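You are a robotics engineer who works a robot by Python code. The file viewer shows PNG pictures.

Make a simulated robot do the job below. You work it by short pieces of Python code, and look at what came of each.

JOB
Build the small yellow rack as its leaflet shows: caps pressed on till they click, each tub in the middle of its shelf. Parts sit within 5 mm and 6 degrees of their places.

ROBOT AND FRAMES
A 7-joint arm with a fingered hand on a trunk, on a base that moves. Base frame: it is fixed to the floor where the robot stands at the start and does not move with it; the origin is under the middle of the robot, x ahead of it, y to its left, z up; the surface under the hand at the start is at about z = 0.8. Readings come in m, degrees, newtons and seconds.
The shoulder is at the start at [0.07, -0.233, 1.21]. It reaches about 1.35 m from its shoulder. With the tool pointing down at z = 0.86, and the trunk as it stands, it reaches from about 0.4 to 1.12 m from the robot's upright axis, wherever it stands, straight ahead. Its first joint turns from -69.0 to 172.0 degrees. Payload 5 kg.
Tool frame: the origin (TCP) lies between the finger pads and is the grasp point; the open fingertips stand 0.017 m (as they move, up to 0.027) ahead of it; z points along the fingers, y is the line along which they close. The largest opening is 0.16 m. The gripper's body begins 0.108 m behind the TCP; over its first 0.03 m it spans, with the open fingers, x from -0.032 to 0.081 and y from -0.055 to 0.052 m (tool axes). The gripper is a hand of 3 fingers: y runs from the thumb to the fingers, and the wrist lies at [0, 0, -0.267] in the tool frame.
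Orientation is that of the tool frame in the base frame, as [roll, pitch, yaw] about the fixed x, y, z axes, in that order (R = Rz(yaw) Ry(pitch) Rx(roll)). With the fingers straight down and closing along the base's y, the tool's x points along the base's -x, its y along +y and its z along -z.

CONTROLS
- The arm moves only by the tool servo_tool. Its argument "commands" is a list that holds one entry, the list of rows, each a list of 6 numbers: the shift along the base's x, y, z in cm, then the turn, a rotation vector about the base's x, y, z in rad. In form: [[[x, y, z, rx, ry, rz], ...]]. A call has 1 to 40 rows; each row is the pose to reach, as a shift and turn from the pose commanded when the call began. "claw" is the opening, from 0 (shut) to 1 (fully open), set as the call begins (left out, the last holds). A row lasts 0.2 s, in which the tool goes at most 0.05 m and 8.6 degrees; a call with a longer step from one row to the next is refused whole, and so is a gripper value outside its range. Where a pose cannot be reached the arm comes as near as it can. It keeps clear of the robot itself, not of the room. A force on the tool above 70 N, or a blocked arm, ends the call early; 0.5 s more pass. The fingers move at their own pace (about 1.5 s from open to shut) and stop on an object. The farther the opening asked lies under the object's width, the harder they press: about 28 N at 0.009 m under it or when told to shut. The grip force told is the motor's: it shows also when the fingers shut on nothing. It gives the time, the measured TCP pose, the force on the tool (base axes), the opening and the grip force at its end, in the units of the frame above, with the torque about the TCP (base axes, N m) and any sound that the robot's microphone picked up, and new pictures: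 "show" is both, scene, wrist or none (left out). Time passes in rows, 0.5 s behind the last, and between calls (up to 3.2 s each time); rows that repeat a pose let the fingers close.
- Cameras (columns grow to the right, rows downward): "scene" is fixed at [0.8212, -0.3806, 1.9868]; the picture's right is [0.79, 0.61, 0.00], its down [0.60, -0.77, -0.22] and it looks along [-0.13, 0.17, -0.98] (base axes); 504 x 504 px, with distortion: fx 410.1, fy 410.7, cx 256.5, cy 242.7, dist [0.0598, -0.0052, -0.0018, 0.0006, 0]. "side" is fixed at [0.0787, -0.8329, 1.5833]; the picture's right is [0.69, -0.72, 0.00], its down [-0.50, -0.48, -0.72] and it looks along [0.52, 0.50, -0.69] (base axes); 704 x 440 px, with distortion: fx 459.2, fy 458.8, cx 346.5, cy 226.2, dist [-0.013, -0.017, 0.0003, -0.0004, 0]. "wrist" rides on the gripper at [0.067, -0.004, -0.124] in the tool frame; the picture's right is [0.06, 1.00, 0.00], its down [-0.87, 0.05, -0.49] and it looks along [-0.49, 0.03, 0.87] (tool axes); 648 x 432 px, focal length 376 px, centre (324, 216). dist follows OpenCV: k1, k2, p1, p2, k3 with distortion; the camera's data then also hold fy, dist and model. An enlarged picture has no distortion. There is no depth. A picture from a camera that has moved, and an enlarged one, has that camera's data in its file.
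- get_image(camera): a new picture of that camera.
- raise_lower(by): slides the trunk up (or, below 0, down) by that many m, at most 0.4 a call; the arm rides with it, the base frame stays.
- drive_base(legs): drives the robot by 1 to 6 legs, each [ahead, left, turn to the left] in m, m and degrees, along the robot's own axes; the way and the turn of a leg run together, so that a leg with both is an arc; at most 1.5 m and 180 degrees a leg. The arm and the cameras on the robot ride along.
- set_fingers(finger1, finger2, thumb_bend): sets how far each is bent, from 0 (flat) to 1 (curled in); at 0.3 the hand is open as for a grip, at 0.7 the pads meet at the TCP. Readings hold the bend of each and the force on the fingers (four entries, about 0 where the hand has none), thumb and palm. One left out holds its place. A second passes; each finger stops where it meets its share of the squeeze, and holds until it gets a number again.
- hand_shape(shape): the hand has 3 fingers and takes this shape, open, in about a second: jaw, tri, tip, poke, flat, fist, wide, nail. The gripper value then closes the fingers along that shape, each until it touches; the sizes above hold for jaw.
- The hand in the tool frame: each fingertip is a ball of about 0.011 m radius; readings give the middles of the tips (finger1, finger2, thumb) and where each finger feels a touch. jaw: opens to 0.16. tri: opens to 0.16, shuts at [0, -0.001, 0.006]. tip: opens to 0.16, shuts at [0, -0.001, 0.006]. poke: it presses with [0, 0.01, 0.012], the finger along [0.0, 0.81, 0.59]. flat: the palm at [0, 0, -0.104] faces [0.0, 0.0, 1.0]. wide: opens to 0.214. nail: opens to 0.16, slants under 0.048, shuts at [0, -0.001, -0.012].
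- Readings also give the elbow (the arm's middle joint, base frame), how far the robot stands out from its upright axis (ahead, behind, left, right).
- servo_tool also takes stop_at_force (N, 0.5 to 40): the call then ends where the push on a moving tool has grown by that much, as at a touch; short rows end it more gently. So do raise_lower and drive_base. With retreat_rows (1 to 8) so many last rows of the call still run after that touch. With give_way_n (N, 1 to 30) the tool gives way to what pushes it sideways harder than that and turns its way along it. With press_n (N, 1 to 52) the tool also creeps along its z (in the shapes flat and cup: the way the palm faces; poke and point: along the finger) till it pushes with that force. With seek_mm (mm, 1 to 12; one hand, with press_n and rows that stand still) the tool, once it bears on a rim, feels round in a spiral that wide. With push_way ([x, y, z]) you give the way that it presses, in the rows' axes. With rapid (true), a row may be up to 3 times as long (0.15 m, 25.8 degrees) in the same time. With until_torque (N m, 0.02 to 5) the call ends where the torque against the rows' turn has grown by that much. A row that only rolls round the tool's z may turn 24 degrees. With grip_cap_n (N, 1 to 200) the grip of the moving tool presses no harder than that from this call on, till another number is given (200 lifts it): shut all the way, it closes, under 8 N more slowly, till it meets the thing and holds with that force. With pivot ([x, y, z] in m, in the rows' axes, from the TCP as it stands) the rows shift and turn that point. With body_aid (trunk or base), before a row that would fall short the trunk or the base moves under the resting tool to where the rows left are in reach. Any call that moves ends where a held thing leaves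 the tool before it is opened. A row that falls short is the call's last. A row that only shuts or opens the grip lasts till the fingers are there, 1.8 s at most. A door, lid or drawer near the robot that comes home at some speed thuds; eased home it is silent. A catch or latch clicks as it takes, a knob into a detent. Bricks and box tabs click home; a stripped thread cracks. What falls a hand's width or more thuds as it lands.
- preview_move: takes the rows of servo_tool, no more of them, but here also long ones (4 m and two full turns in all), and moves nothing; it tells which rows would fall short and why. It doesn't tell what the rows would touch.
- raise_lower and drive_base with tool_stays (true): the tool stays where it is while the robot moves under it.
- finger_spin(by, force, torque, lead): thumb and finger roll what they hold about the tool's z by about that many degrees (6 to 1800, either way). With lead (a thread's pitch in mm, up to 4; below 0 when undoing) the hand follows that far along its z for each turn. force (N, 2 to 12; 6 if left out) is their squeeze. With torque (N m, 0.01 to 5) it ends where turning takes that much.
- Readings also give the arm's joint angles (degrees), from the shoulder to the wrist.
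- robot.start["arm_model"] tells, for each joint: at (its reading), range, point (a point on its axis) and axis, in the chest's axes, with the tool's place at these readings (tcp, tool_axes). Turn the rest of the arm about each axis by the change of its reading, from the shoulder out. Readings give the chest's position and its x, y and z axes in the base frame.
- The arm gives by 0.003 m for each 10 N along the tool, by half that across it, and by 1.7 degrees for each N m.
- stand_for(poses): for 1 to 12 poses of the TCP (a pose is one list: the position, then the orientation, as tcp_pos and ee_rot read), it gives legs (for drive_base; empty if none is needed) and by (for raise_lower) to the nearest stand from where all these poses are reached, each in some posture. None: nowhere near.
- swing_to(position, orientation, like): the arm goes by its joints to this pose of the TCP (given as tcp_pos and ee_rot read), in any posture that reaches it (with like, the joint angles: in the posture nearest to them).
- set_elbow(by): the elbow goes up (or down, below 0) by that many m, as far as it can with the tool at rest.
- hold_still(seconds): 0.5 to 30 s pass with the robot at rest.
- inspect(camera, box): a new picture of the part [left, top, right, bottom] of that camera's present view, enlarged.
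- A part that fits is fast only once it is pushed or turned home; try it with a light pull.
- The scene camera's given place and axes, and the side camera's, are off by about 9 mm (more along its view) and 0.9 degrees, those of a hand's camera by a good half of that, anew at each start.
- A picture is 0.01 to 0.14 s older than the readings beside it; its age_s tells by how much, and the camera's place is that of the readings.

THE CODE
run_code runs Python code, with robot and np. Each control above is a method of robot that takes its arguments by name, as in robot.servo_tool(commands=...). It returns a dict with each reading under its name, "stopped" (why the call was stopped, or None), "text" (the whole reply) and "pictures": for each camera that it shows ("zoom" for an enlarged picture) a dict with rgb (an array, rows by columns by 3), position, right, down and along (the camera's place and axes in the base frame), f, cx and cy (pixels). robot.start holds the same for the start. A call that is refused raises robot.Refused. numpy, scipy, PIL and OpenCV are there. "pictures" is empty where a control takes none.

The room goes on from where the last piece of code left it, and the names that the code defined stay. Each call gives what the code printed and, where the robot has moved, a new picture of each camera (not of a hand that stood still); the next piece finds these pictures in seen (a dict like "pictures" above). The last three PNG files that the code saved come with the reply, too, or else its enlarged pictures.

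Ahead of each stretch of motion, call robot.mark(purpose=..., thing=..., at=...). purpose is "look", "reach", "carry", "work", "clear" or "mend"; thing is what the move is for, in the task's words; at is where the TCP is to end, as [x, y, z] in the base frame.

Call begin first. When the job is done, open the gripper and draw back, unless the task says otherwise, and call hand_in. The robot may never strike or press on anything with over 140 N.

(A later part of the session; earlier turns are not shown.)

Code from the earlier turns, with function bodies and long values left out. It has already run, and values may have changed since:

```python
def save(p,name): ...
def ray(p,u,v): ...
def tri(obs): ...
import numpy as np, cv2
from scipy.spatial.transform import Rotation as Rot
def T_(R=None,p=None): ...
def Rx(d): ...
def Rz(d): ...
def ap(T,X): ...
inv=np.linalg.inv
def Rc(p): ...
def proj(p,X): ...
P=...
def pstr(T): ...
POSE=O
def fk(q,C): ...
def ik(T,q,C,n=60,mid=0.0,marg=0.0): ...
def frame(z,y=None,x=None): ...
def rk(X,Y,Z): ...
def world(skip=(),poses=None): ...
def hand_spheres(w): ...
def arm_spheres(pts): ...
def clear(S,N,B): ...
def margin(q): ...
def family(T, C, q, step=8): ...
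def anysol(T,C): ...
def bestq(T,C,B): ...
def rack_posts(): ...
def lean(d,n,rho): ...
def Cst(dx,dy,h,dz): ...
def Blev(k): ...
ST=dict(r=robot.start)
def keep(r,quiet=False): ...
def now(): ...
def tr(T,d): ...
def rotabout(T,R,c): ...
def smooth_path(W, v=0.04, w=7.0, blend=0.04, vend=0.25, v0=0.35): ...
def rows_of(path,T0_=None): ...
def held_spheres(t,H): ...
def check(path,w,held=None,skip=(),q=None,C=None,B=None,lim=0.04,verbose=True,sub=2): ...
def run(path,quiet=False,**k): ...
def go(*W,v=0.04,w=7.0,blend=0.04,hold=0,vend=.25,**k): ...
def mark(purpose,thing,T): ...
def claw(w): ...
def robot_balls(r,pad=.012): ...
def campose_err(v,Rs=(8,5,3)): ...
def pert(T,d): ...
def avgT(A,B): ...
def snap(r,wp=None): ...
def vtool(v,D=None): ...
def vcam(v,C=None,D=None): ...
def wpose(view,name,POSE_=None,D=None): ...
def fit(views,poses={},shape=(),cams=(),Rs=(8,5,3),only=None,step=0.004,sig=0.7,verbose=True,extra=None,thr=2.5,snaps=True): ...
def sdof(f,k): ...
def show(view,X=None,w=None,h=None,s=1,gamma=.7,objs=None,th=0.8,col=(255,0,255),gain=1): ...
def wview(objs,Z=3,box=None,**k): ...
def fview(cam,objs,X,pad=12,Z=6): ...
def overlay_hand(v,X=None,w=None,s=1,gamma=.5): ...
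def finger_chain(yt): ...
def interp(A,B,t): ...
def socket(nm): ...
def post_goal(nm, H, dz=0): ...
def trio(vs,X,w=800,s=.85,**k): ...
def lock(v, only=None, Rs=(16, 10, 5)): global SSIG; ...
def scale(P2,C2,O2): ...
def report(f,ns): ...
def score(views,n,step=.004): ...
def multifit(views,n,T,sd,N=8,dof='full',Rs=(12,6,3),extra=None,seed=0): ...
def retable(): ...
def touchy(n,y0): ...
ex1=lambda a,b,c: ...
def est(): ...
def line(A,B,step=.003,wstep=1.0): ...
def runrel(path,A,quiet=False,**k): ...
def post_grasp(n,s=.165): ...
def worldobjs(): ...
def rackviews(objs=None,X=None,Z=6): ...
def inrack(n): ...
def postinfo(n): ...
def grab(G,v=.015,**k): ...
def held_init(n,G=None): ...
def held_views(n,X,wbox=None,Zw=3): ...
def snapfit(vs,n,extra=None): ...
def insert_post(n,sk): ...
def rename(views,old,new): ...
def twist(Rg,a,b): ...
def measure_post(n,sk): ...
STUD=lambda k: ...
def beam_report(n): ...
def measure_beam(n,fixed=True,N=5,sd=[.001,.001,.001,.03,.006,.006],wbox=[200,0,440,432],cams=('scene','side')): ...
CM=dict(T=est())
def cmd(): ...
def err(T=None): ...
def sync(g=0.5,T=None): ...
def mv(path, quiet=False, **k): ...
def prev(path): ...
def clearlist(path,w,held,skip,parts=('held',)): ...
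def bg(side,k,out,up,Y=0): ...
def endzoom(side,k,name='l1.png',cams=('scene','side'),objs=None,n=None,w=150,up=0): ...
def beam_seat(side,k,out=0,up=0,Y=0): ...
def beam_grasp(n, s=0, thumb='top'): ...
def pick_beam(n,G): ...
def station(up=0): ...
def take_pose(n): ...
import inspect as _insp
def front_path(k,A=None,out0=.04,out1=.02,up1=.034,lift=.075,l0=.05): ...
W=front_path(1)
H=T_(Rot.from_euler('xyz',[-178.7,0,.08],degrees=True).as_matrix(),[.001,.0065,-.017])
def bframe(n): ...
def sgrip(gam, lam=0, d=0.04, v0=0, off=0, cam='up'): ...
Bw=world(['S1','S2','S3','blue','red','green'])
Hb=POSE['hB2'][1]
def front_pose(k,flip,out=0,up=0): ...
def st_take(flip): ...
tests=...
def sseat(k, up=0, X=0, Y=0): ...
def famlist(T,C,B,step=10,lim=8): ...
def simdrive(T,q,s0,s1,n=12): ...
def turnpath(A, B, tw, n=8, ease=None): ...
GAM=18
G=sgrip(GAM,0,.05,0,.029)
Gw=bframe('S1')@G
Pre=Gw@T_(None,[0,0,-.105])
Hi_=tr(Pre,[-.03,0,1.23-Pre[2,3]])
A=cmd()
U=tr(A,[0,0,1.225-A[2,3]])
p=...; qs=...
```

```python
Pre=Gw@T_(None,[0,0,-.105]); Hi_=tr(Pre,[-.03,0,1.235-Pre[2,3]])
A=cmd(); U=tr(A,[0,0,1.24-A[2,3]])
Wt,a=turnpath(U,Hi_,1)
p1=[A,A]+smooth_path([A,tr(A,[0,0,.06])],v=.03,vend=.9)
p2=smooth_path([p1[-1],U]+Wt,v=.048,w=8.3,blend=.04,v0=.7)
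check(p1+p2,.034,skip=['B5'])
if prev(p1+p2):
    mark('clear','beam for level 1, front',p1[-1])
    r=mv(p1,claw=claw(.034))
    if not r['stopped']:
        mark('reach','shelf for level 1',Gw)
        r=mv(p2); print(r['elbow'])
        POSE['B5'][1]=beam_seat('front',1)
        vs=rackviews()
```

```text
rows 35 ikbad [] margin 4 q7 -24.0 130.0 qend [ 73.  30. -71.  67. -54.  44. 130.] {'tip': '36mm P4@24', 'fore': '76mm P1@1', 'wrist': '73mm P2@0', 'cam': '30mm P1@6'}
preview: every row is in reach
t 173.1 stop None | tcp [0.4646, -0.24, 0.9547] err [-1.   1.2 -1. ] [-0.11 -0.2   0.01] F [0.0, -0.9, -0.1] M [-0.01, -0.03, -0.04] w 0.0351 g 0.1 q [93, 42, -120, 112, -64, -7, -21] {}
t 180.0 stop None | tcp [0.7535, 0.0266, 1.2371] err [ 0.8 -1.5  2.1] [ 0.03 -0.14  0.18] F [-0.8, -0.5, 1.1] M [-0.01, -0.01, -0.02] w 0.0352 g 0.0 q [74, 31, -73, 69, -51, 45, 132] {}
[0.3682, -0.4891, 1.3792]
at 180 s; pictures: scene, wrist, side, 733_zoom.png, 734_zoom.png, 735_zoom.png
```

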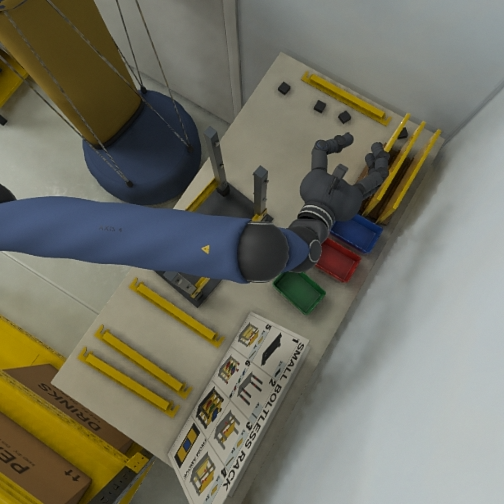

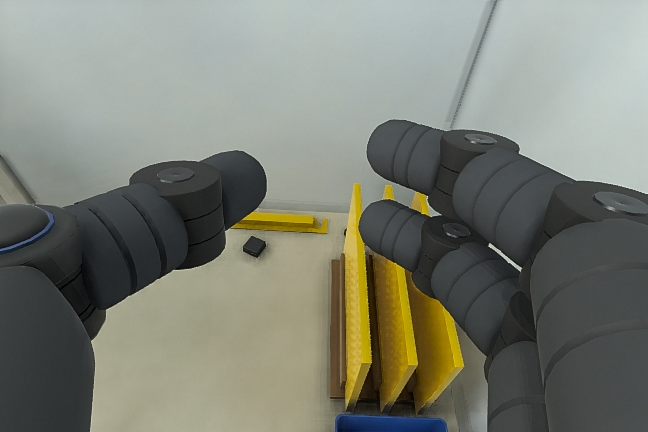

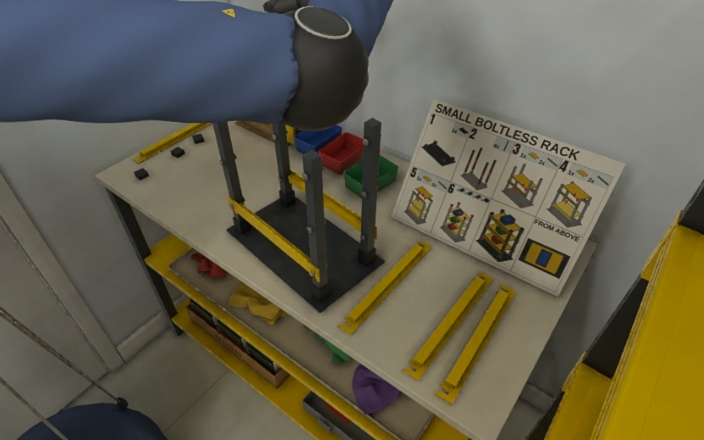

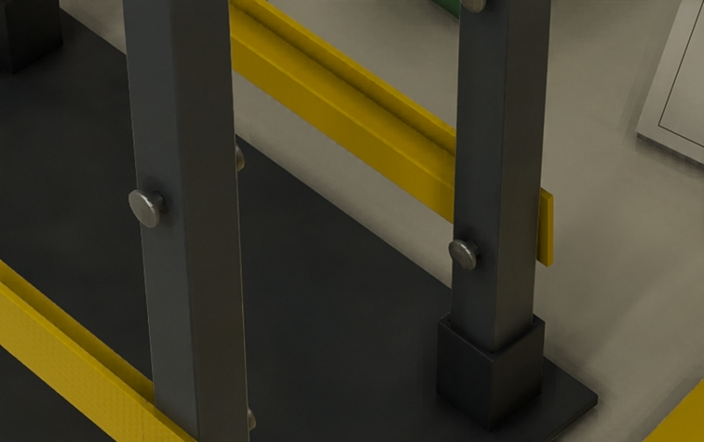

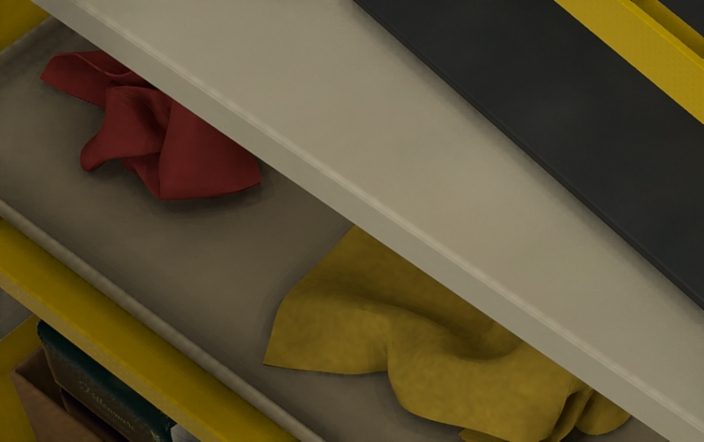

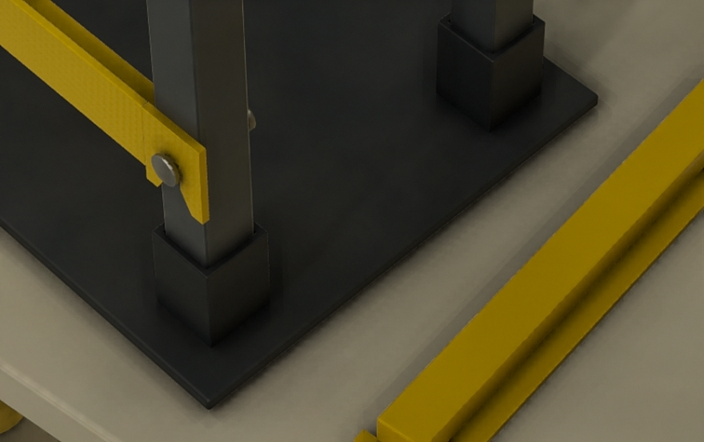

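```python
Bw=world(['blue','red','green'])
def simdrive(T,q,s0,s1,n=10,B=None,mid=0.0):
    for t in np.linspace(0,1,n+1)[1:]:
        C=Cst(*(np.array(s0)+(np.array(s1)-np.array(s0))*t)); q,e=ik(T,q,C,n=15,mid=mid)
        if B is not None:
            F,pts,ax=fk(q,C); S,N=arm_spheres(pts); c=clear(S,N,B); print(q.round(),pts[3].round(2),{k:(int(d*1000),o) for k,(d,o) in c.items()})
    return q,e
q,e=simdrive(cmd(),np.array(ST['r']['joint angles']),(-.182,0,0,.3),(.03,0,52,.3),B=Bw)
print(ST['r']['robot x, y, heading'])
```

```text
[ 69.  40. -68.  76. -50.  42. 135.] [ 0.39 -0.52  1.36] {'fore': (142, 'P3')}
[ 65.  48. -64.  84. -47.  39. 138.] [ 0.4  -0.54  1.35] {'fore': (136, 'P3')}
[ 59.  57. -59.  91. -44.  38. 142.] [ 0.42 -0.56  1.35] {'fore': (135, 'P3')}
[ 53.  66. -56.  98. -38.  37. 145.] [ 0.43 -0.58  1.37] {'fore': (140, 'P3')}
[ 45.  75. -52. 104. -30.  37. 149.] [ 0.45 -0.6   1.4 ] {}
[ 36.  85. -51. 109. -17.  37. 154.] [ 0.47 -0.61  1.46] {}
[ 29.  96. -54. 114.  -1.  37. 159.] [ 0.5  -0.6   1.55] {}
[ 26. 105. -63. 118.  13.  36. 162.] [ 0.53 -0.56  1.62] {}
[ 25. 112. -73. 121.  24.  35. 163.] [ 0.57 -0.52  1.68] {}
[ 26. 118. -83. 124.  33.  35. 163.] [ 0.6  -0.48  1.72] {}
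[-0.1819, -0.0016, -0.3]
at 180 s; pictures: none, as the robot has not moved
```

```python
def leg_to(x,y,h):
    x0,y0,h0=ST['r']['robot x, y, heading']; d=Rz(-h0)[:2,:2]@np.array([x-x0,y-y0]); th=np.radians(h-h0)
    if abs(th)<1e-3: return [float(d[0]),float(d[1]),float(h-h0)]
    A=np.array([[np.sin(th),-(1-np.cos(th))],[1-np.cos(th),np.sin(th)]])/th; v=np.linalg.solve(A,d); return [float(v[0]),float(v[1]),float(h-h0)]
leg=leg_to(.025,-.005,52); print(leg)
T_before=cmd().copy()
r=keep(robot.drive_base(legs=[leg],tool_stays=True))
print(r['robot x, y, heading'],r['elbow'],r['trunk travel left (down, up)'],r['stands out'])
CM['T']=now(); print(pstr(inv(T_before)@now()))
```

```text
[0.19128700076724567, -0.09659023395991187, 52.3]
t 187.8 stop None | tcp [0.757, 0.0283, 1.2357] [-178.8, -72.2, 95.2] F [0.6, 0.3, -0.5] M [-0.03, -0.01, 0.0] w 0.0352 g 0.1 q [31.9, 117.8, -85.0, 123.8, 28.6, 35.1, 162.2] {}
[0.0207, 0.0005, 52.1] [0.5847, -0.4993, 1.7068] [-0.9, 0.04] [0.517, 0.28, 0.28, 0.834]
[ 0.0006  0.0043 -0.0005] [0.07 0.21 0.08]
at 188 s; pictures: scene, wrist, side
```

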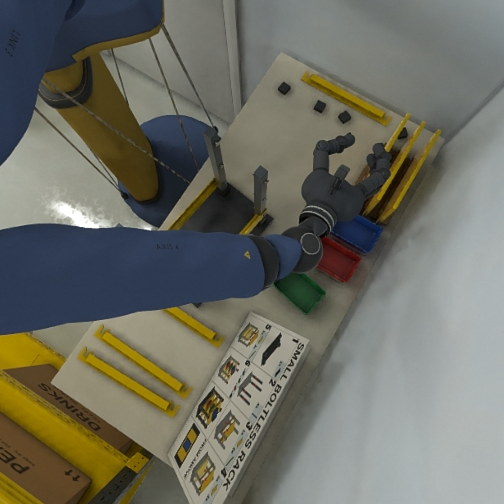

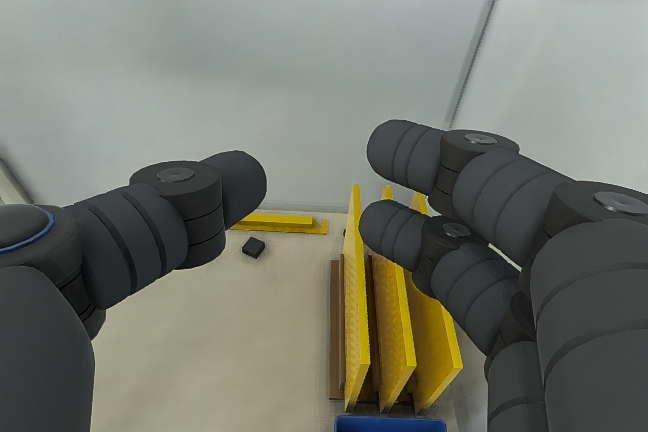

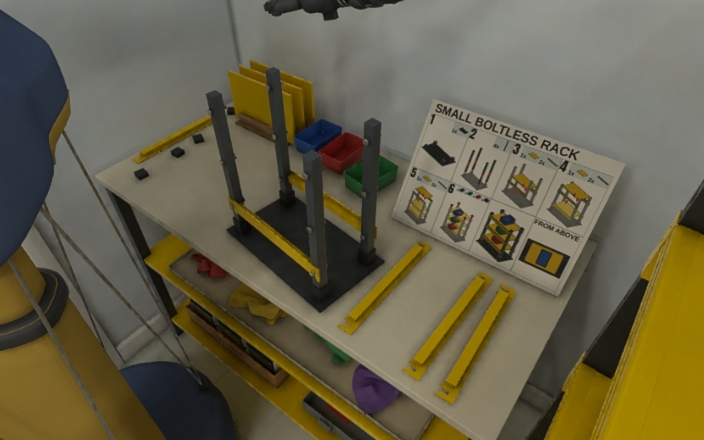

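```python
r=keep(robot.set_fingers(finger1=0,finger2=0,thumb_bend=.74))
print(r['bend'],r['fingertips'],r['finger forces'],r.get('shape'))
vs=rackviews()
for n in('P1','P2','P3','P4'):
    multifit(vs,n,POSE[n][1],[.0005,.0005,.0003,.015,.015,.003],N=4)
fit(vs,{n:'full' for n in('P1','P2','P3','P4','B2','B5')},only=['P1','P2','P3','P4','B2','B5'],Rs=(5,3,2.5))
for n in('P1','P2','P3','P4'): postinfo(n)
print('B2',pstr(inv(beam_seat('back',1))@POSE['B2'][1])); print('B5',pstr(inv(beam_seat('front',1))@POSE['B5'][1]))
save(show(vs[1],rk(0,0,.18),1100,1300,.8),'l1.png')
```

```text
t 189.7 stop None | tcp [0.7573, 0.028, 1.2355] [-178.8, -72.2, 95.1] F [0.5, 0.4, 0.2] M [0.0, 0.03, 0.04] w 0.1018 g 0.1 q [31.9, 117.8, -85.0, 123.8, 28.6, 35.1, 162.2] {'mean force': [0.15, 0.02, 0.04]}
[0.13, 0.13, 0.74] [[0.0147, 0.1122, -0.0063], [-0.0153, 0.1118, -0.0071], [-0.0002, -0.0026, 0.0004]] [0.1, 0.0, 0.1, 0.1, 0.0, 0.1] fingers
fit  sc:0/0.00 si:156/0.50
P1 scores [101, 101, 100, 100] [ 0.4665 -0.3843  0.8125] [ -0.42   0.32 177.81] [1.2  1.39 1.85 0.2  0.17 0.47]
fit  sc:146/0.25 si:158/0.33
P2 scores [205, 205, 205, 205] [ 0.4762 -0.1021  0.8082] [ -0.1    0.03 177.59] [0.08 0.09 0.17 0.05 0.04 0.39]
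fit  sc:0/0.00 si:141/0.48
P3 scores [86, 86, 86, 85] [ 0.608  -0.3864  0.8089] [ -0.15   0.15 178.22] [1.72 1.46 2.   0.24 0.27 0.63]
fit  sc:116/0.26 si:149/0.29
P4 scores [186, 186, 186, 186] [ 0.616  -0.1059  0.8081] [ -0.03  -0.04 178.51] [0.09 0.12 0.17 0.06 0.05 0.45]
fit  sc:297/0.25 si:842/0.39
B2 [-0.0029  0.0028  0.0044] [-4.63  0.29 -0.28]
B5 [ 0.0002 -0.0001  0.0009] [-1.34  0.04  0.02]
at 190 s; pictures: scene, wrist, side, l1.png
```

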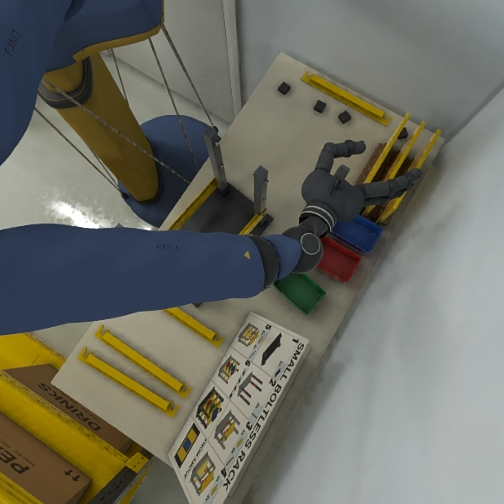

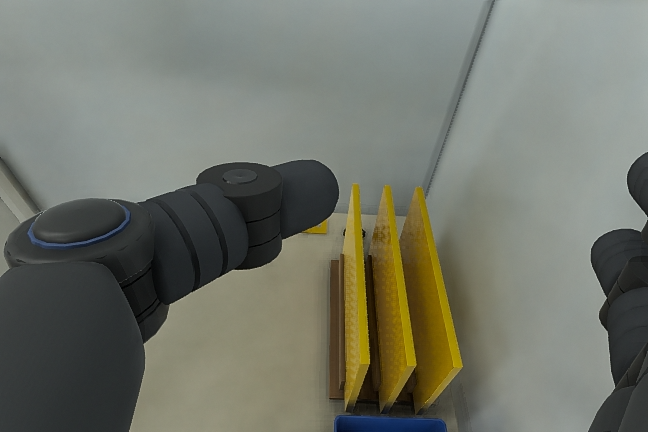

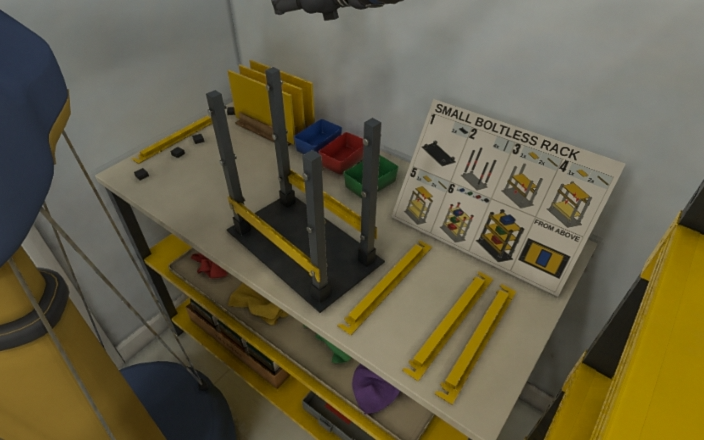

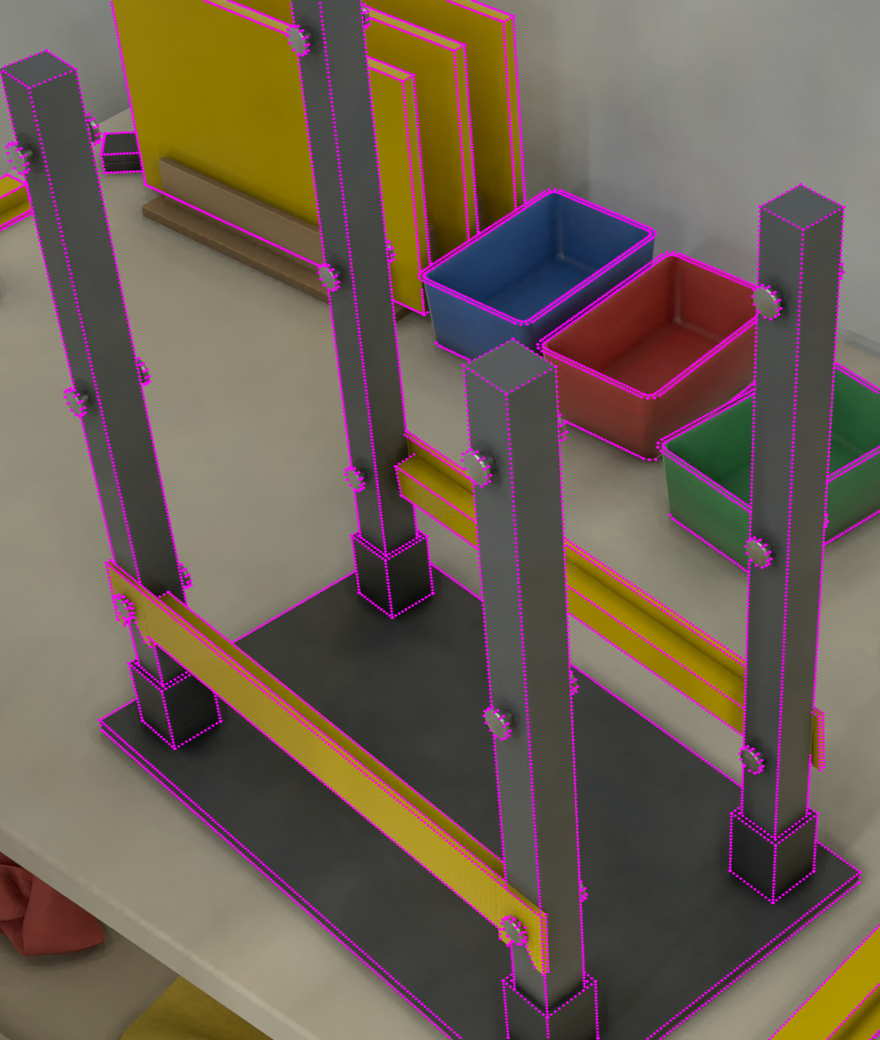

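```python
r=keep(robot.hand_shape(shape='flat'))
print(r['bend'],r['fingertips'],r['finger forces'],r.get('shape'))
w1=robot.get_image(camera='wrist')['pictures']['wrist']['rgb']
r=keep(robot.set_fingers(thumb_bend=.74))
print(r['bend'],r['fingertips'],r['finger forces'],r.get('shape'))
w2=robot.get_image(camera='wrist')['pictures']['wrist']['rgb']
v=fview('scene',[],ap(now(),[[0,-.1,-.15],[0,.1,.03],[0,.1,-.15],[0,-.1,.03]]),pad=10)
im=show(v,ap(now(),[0,0,-.05]),864,864,1,gamma=.6)
save(np.hstack([np.vstack([w1,w2]),im[:864]]),'l1.png')
```

```text
t 190.6 stop None | tcp [0.7573, 0.028, 1.2355] [-178.7, -72.2, 95.1] F [0.9, -0.1, 0.9] M [-0.04, 0.0, 0.0] w 0.0 g 0.1 q [31.9, 117.8, -84.9, 123.8, 28.6, 35.1, 162.2] {}
[0.51, 0.52, 0.23] [[0.016, 0.0391, 0.0203], [-0.0149, 0.0398, 0.0202], [0.0007, 0.033, -0.0022]] [0.0, 0.0, 0.1, 0.0, 0.1, 0.1] flat
t 191.9 stop None | tcp [0.7573, 0.028, 1.2355] [-178.8, -72.2, 95.1] F [0.0, -0.3, -0.7] M [-0.01, -0.05, 0.01] w 0.0073 g 0.1 q [31.9, 117.8, -85.0, 123.8, 28.6, 35.1, 162.2] {'mean force': [-0.18, 0.14, 0.11]}
[0.62, 0.61, 0.33] [[0.0147, 0.016, 0.0174], [-0.0155, 0.0173, 0.018], [-0.0002, 0.0041, 0.0073]] [0.0, 0.1, 0.0, 0.0, 0.0, 0.0] fingers
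at 192 s; pictures: scene, wrist, side, l1.png
```

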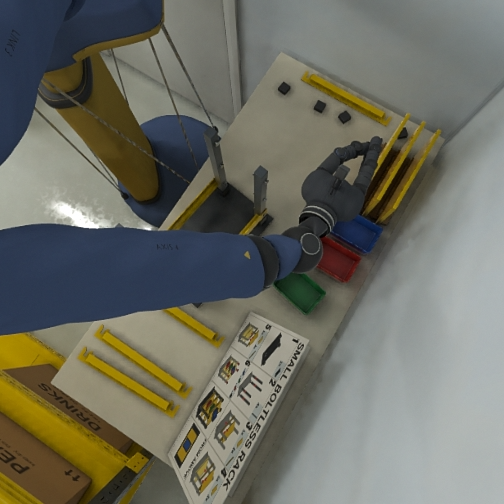

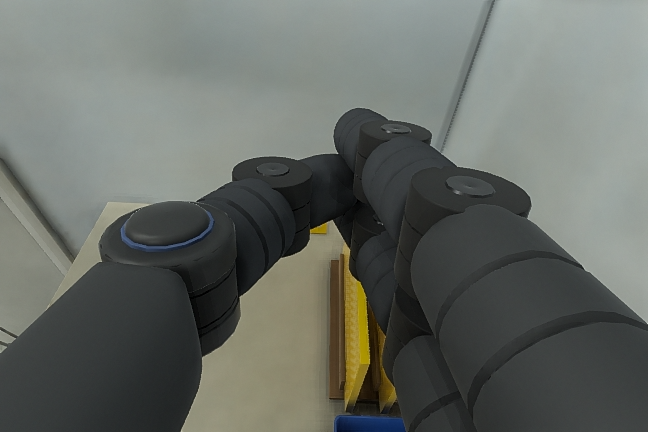

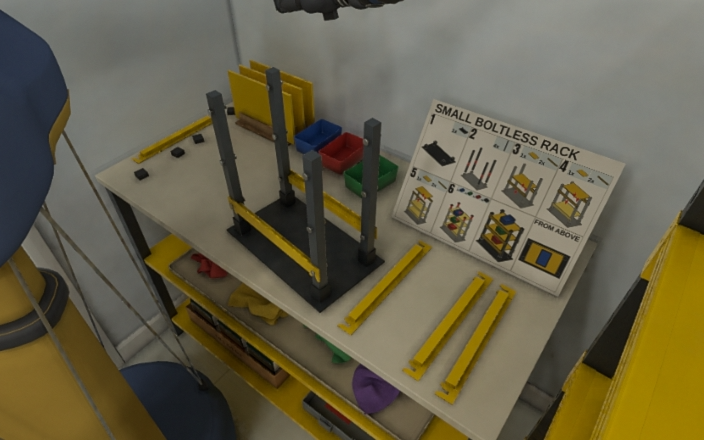

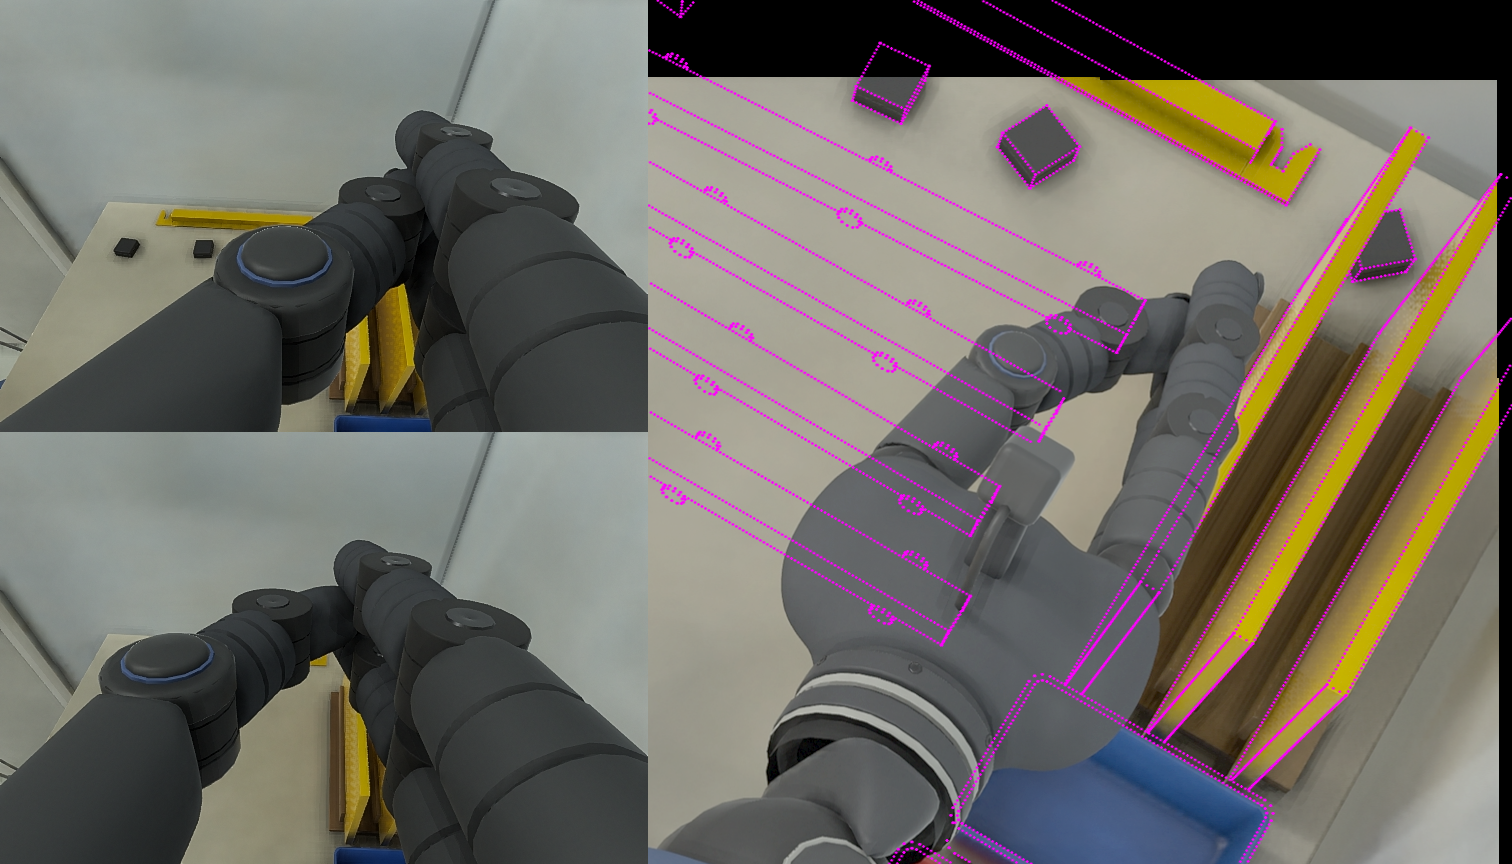

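```python
r=robot.get_image(camera='wrist'); print([k for k in r.keys()]); print(r['text'])
v=fview('scene',[],ap(now(),[[0,-.1,-.15],[0,.1,.03],[0,.1,-.15],[0,-.1,.03]]),pad=10)
im=show(v,ap(now(),[0,0,-.05]),600,600,1.44,gamma=.6,objs=[])
save(np.hstack([np.vstack([r['pictures']['wrist']['rgb'],w2]),im[:864]]),'l1.png')
```

```text
['stopped', 'text', 'taken', 'pictures']
taken
at 192 s; pictures: l1.png
```

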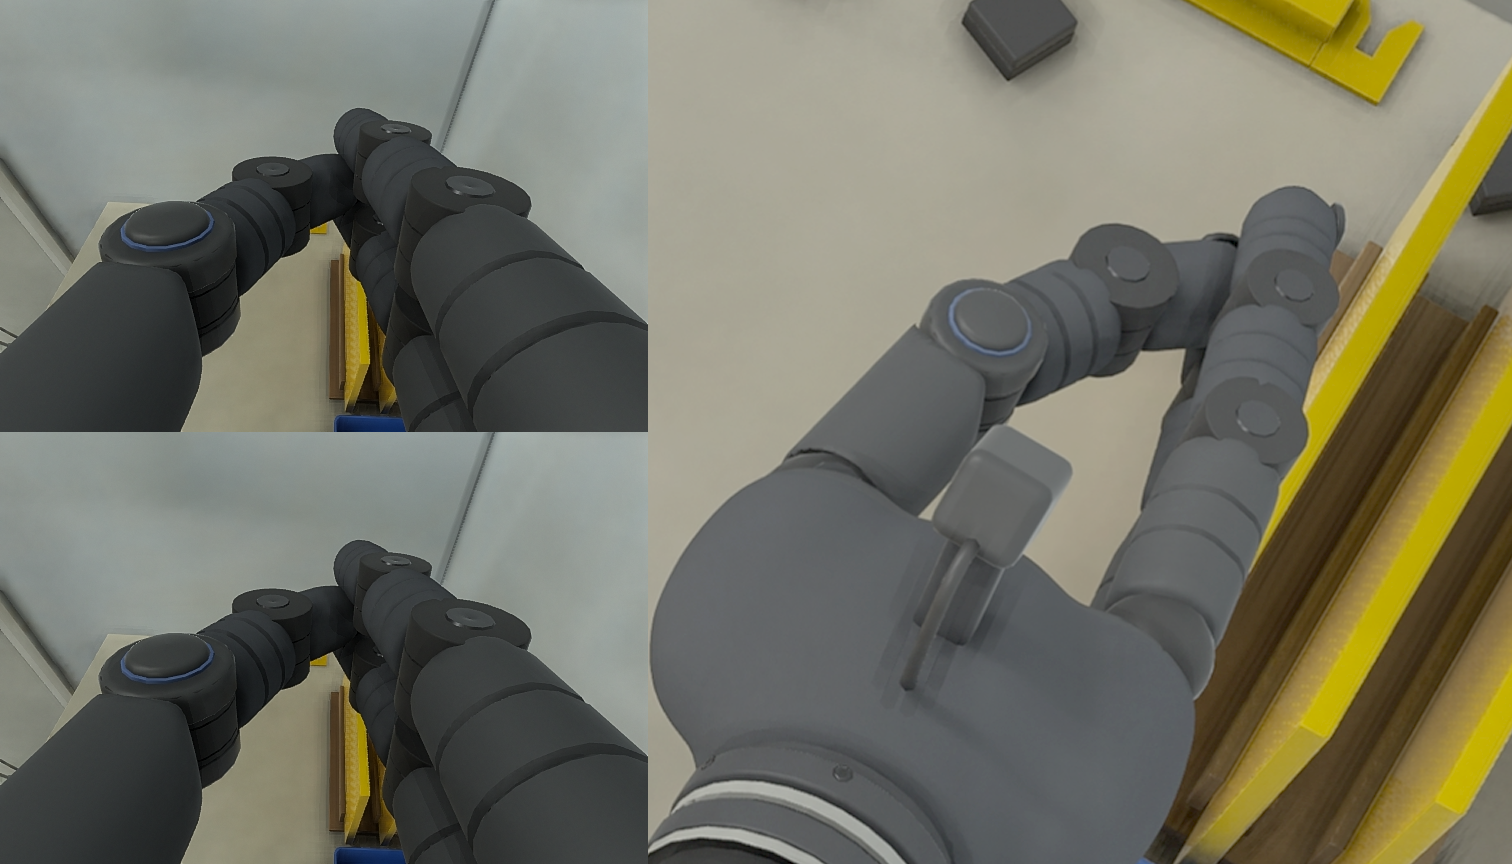

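```python
r=keep(robot.set_fingers(thumb_bend=.58))
print(r['bend'],r['fingertips'],r['finger forces'],r.get('shape'))
v=fview('scene',[],ap(now(),[[0,-.1,-.15],[0,.1,.03],[0,.1,-.15],[0,-.1,.03]]),pad=10)
im=show(v,ap(now(),[0,0,-.05]),600,600,1.44,gamma=.6,objs=[])
save(im,'l1.png')
```

```text
t 193.2 stop None | tcp [0.7573, 0.028, 1.2355] [-178.8, -72.2, 95.1] F [-1.0, -0.3, -0.2] M [0.0, 0.05, -0.03] w 0.0458 g 0.1 q [31.9, 117.8, -85.0, 123.8, 28.6, 35.1, 162.2] {'mean force': [-0.21, -0.01, -0.15]}
[0.62, 0.62, 0.38] [[0.0147, 0.0146, 0.0181], [-0.0155, 0.0173, 0.018], [0.0001, -0.0424, 0.0069]] [0.1, 0.0, 0.1, 0.0, 0.0, 0.0] fingers
at 193 s; pictures: scene, wrist, side, l1.png
```

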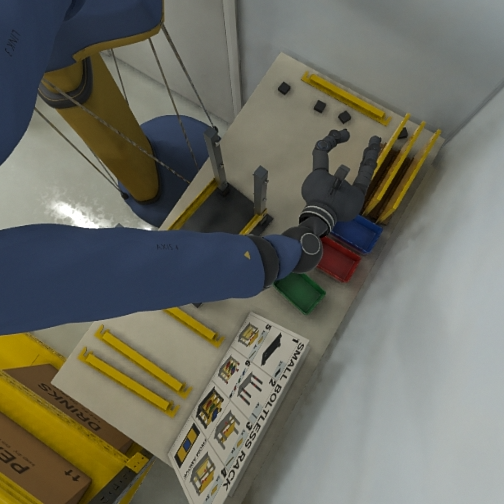

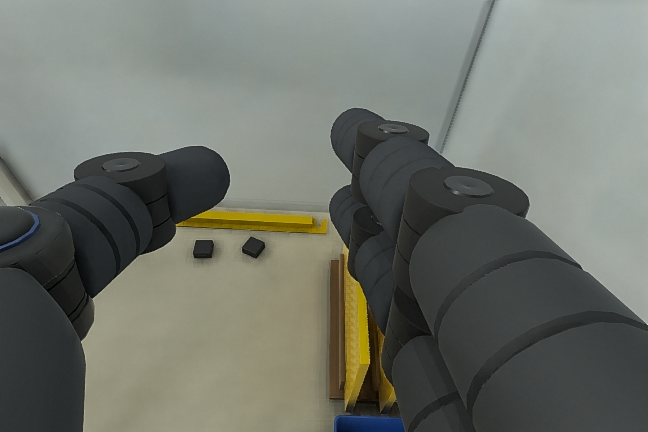

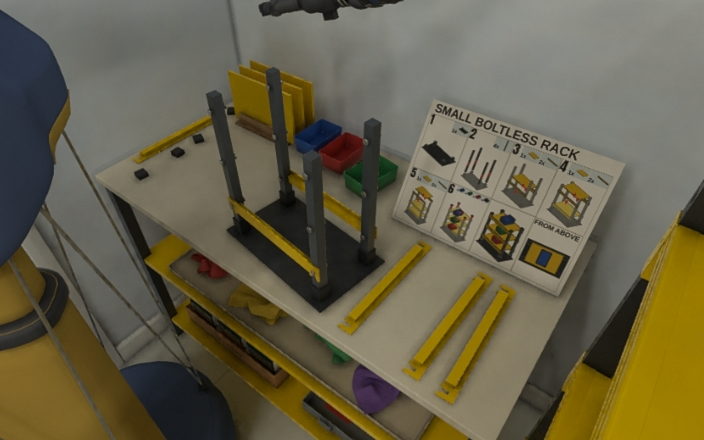

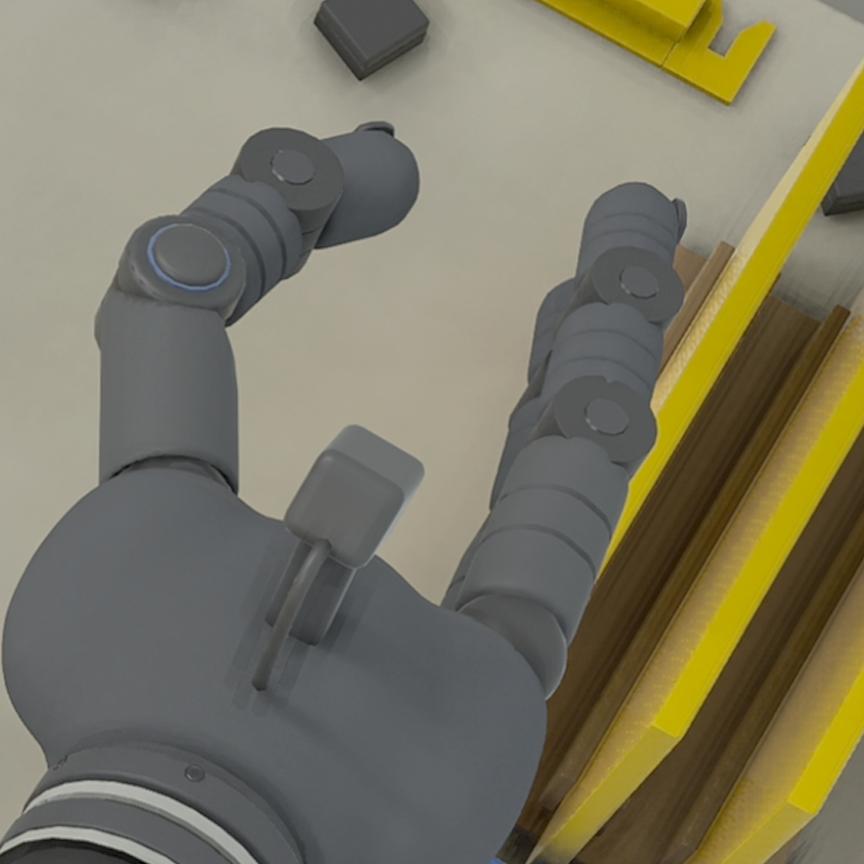

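```python
vw=wview([],Z=2)
pw=vcam(vw); pc=vcam(v)
print(pw['rgb'].shape, pc['rgb'].shape)
Xc=ap(now(),[0,0,-.05]); u0=proj(pc,Xc)[0]
def sc_(u): return (np.array(u)-432)/1.44+np.floor(u0)
Tn=now()
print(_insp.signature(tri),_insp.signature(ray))
def ray_(p_,u): 
    d=Rc(p_)@np.array([(u[0]-p_['cx'])/p_['f'],(u[1]-p_['cy'])/p_['f'],1]); return np.array(p_['position']),d/np.linalg.norm(d)
def tri_(L):
    A=0;b=0
    for o,d in L: M_=np.eye(3)-np.outer(d,d); A=A+M_; b=b+M_@o
    X=np.linalg.solve(A,b); return X,[np.linalg.norm(np.cross(X-o,d))*1000 for o,d in L]
for nm_,uw,us in(('k1',(467.5,184.5),(606,414)),('k2',(394,128),(638,281)),('tk2',(121,163),(292,166))):
    X,e=tri_([ray_(pw,np.array(uw)*2),ray_(pc,sc_(us))]); print(nm_,(ap(inv(Tn),X)*1000).round(1),np.round(e,1))
    o,d=ray_(pc,sc_(us)); o=ap(inv(Tn),o); d=Tn[:3,:3].T@d; xx=.027 if nm_[0]=='k' else .013; print('   scene only',((o+d*(xx-o[0])/d[0])*1000).round(1))
for nm_,us,xx in(('base',(510,645),.027),('tk1',(189,254),.016),('k1 out',(657,432),.027),('k1 in',(555,398),.027),('k2 out',(683,297),.027),('k2 in',(592,268),.027),('tip',(632,228),.015),('prox in',(480,530),.015),('prox out',(603,560),.015),('mid in',(552,335),.015),('mid out',(660,362),.015),('tip in',(582,225),.015),('tip out',(680,240),.015),('palm r',(547,720),0),('palm l',(2,650),0)):
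    o,d=ray_(pc,sc_(us)); o=ap(inv(Tn),o); d=Tn[:3,:3].T@d; print(nm_,((o+d*(xx-o[0])/d[0])*1000).round(1))
save(pw['rgb'],'l1.png')
```

```text
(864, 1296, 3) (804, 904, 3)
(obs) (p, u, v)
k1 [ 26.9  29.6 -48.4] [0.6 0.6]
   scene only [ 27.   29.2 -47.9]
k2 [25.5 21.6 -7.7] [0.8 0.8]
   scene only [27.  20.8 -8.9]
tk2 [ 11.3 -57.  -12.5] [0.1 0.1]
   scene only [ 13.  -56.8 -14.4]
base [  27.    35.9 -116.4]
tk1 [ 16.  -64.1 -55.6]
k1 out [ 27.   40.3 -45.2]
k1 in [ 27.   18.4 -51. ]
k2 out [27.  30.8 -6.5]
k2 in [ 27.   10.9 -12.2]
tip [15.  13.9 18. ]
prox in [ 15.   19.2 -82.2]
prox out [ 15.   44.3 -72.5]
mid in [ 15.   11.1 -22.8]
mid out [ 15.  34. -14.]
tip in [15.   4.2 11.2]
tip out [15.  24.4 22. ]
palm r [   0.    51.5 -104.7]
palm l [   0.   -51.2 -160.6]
at 193 s; pictures: l1.png
```

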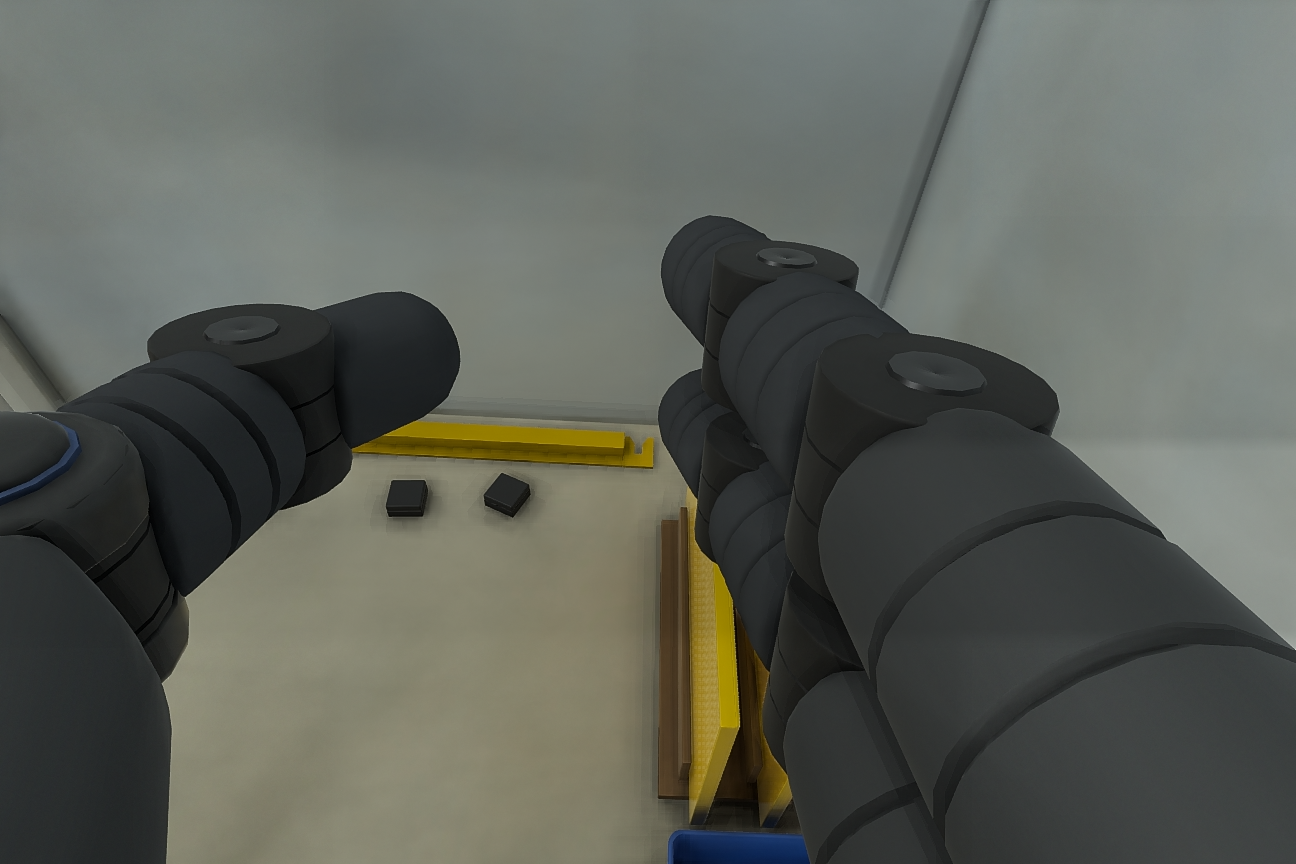

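```python
_hs_jaw=hand_spheres if '_hs_jaw' not in globals() else _hs_jaw
def finger_chain(yt):
    s=(yt-.0155)/(.0915-.0155)
    a=np.array([[.039,-.108],[.049,-.057],[.033,-.018],[.0155,.0055]]); b=np.array([[.039,-.108],[.070,-.064],[.087,-.024],[.0915,.006]])
    m=np.array([[0,0],[.002,0],[.004,.001],[0,0]])
    return list(a+(b-a)*s+m*4*s*(1-s))
SHAPE={'s':'jaw'}
def hand_spheres(w):
    S,N=_hs_jaw(w)
    if SHAPE['s']=='flat':
        ch=[np.array(a) for a in([.038,-.11],[.0295,-.0484],[.0215,-.008],[.015,.018])]; i0=12
        for x in(.015,-.015):
            for i,(r0,r1,n) in enumerate(((.014,.013,4),(.013,.012,4),(.012,.011,4))):
                for t in np.arange(1,n+1)/n:
                    q=ch[i]+(ch[i+1]-ch[i])*t; S[i0]=[x,q[0],q[1],r0+(r1-r0)*t]; i0+=1
    return S,N
SHAPE['s']='flat'
for n in('P1','P3'): POSE[n][1]=socket(n) if socket(n).shape==(4,4) else POSE[n][1]
print(pstr(POSE['P1'][1]),pstr(POSE['P3'][1]))
GAM=15; LAM=11.4
def sg(n,back=0,off=.0028,d=.05,v0=.003,gam=None):
    gam=GAM if gam is None else gam; g=np.radians(gam)
    return bframe(n)@sgrip(gam,LAM,d-back*np.cos(g),v0+back*np.sin(g),off)
Pre=sg('S1',.097,-.0022)
W=[cmd(),tr(sg('S1',.125,-.0022),[0,0,.08]),sg('S1',.125,-.0022),Pre]
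p=smooth_path(W,v=.04,blend=.04)
qs=check(p+line(Pre,sg('S1',0,-.0022),.02),.06,skip=['S1'])
print(qs[::3].round())
prev(p)
```

```text
Traceback (most recent call last):
  File "code114", line 19, in <module>
    for n in('P1','P3'): POSE[n][1]=socket(n) if socket(n).shape==(4,4) else POSE[n][1]
                                                 ~~~~~~^^^
  File "code30", line 4, in socket
    gx,gy=dict(BL=(1,1),FL=(-1,1),BR=(1,-1),FR=(-1,-1))[nm]; return POSE['base'][1]@T_(None,[gx*.07,gy*.14,P['at']])
          ~~~~~~~~~~~~~~~~~~~~~~~~~~~~~~~~~~~~~~~~~~~~~^^^^
KeyError: 'P1'
at 193 s; pictures: none, as the robot has not moved
```

```python
SOCK=dict(P1='FR',P2='FL',P3='BR',P4='BL')
for n in('P1','P3'): POSE[n][1]=socket(SOCK[n])@T_(Rz(180),[0,0,0])
POSE['B2'][1]=beam_seat('back',1)@T_(Rx(-2.8),[0,0,0]); POSE['B5'][1]=beam_seat('front',1)@T_(Rx(-1.5),[0,0,0])
GAM=15; LAM=11.4
def sg(n,back=0,off=.0028,d=.05,v0=.003,gam=None):
    gam=GAM if gam is None else gam; g=np.radians(gam)
    return bframe(n)@sgrip(gam,LAM,d-back*np.cos(g),v0+back*np.sin(g),off)
Pre=sg('S1',.097,-.0022)
W=[cmd(),tr(sg('S1',.125,-.0022),[0,0,.08]),sg('S1',.125,-.0022),Pre]
p=smooth_path(W,v=.04,blend=.04)
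qs=check(p+line(Pre,sg('S1',0,-.0022),.02),.06,skip=['S1'])
print(qs[::3].round())
prev(p)
```

```text
rows 16 ikbad [] margin 21 q7 154.0 161.0 qend [ 24.  80. -92.  97.  44.  19. 154.] {'finger': '6mm S2@15', 'wrist': '47mm leaf@8', 'tip': '8mm S2@13', 'flange': '45mm red@15', 'fore': '52mm P3s2@8'}
[[  32.  116.  -86.  122.   29.   34.  161.]
 [  33.  106.  -96.  115.   37.   30.  157.]
 [  31.   95. -102.  105.   49.   26.  158.]
 [  26.   86. -101.   96.   54.   25.  159.]
 [  24.   83.  -96.   97.   49.   22.  156.]
 [  24.   80.  -92.   97.   44.   19.  154.]]
preview: every row is in reach
at 193 s; pictures: scene, wrist, side
```

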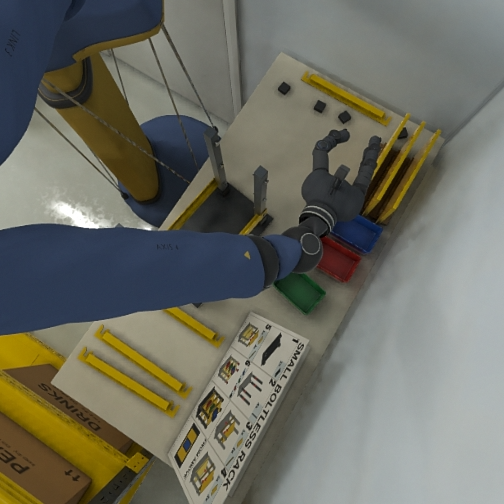

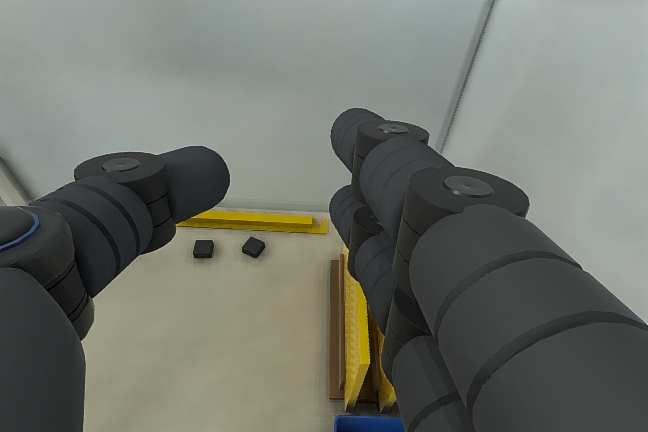

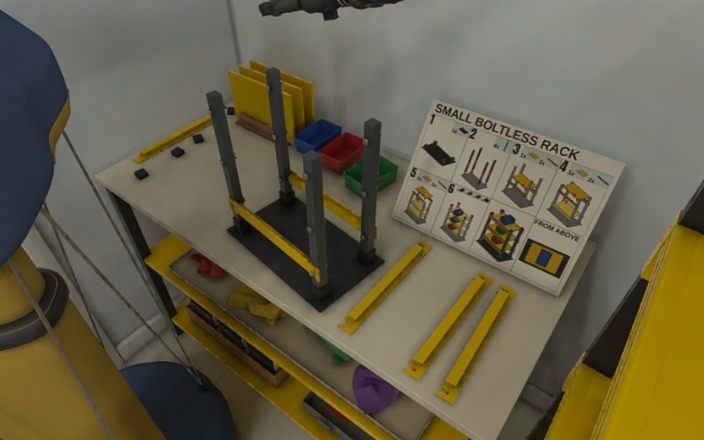

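```python
Pre=sg('S1',.094,-.0022)
W=[cmd(),tr(sg('S1',.105,-.0022),[0,0,.09]),Pre]
p=smooth_path(W,v=.04,blend=.04)
qs=check(p,.06,skip=[])
mark('reach','shelf for level 1',sg('S1'))
r=mv(p+[p[-1]]*2); print(r['elbow'],r['fingertips'])
vw=wview(['S1','S2','S3','blue','C2','C3','B6'],Z=2)
lock(vw,['S1','S2','S3','blue','C2','C3','B6'])
print('est rel Pre',pstr(inv(bframe('S1'))@est()),pstr(inv(bframe('S1'))@Pre))
save(show(vw),'l1.png')
```

```text
rows 11 ikbad [] margin 21 q7 157.0 161.0 qend [ 25.  85. -99.  96.  52.  24. 158.] {'finger': '39mm S1@10', 'wrist': '55mm leaf@10', 'tip': '16mm S1@10', 'flange': '70mm green@10', 'fore': '57mm P3@10'}
t 196.2 stop None | tcp [0.8094, 0.0393, 0.9163] err [-3.3 -1.2  0.9] [-0.1   0.11  0.35] F [-0.5, 0.7, 0.6] M [0.01, 0.05, 0.02] w 0.0363 g 0.1 q [26, 85, -102, 97, 53, 24, 158] {'mean force': [-0.03, 0.05, -0.34]}
[0.7127, -0.4063, 1.4325] [[0.0147, 0.0146, 0.0181], [-0.0155, 0.0173, 0.018], [0.0003, -0.0318, 0.0005]]
fit  wr:269/0.24
snap [ 0.3342  0.298  -0.2984] [0.0238 0.0817 0.0433]
est rel Pre [ 0.0004 -0.0425  0.0269] [169.42 -74.91  89.58] [ 0.0022 -0.0408  0.0273] [168.6 -75.   90. ]
at 196 s; pictures: scene, wrist, side, l1.png
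```

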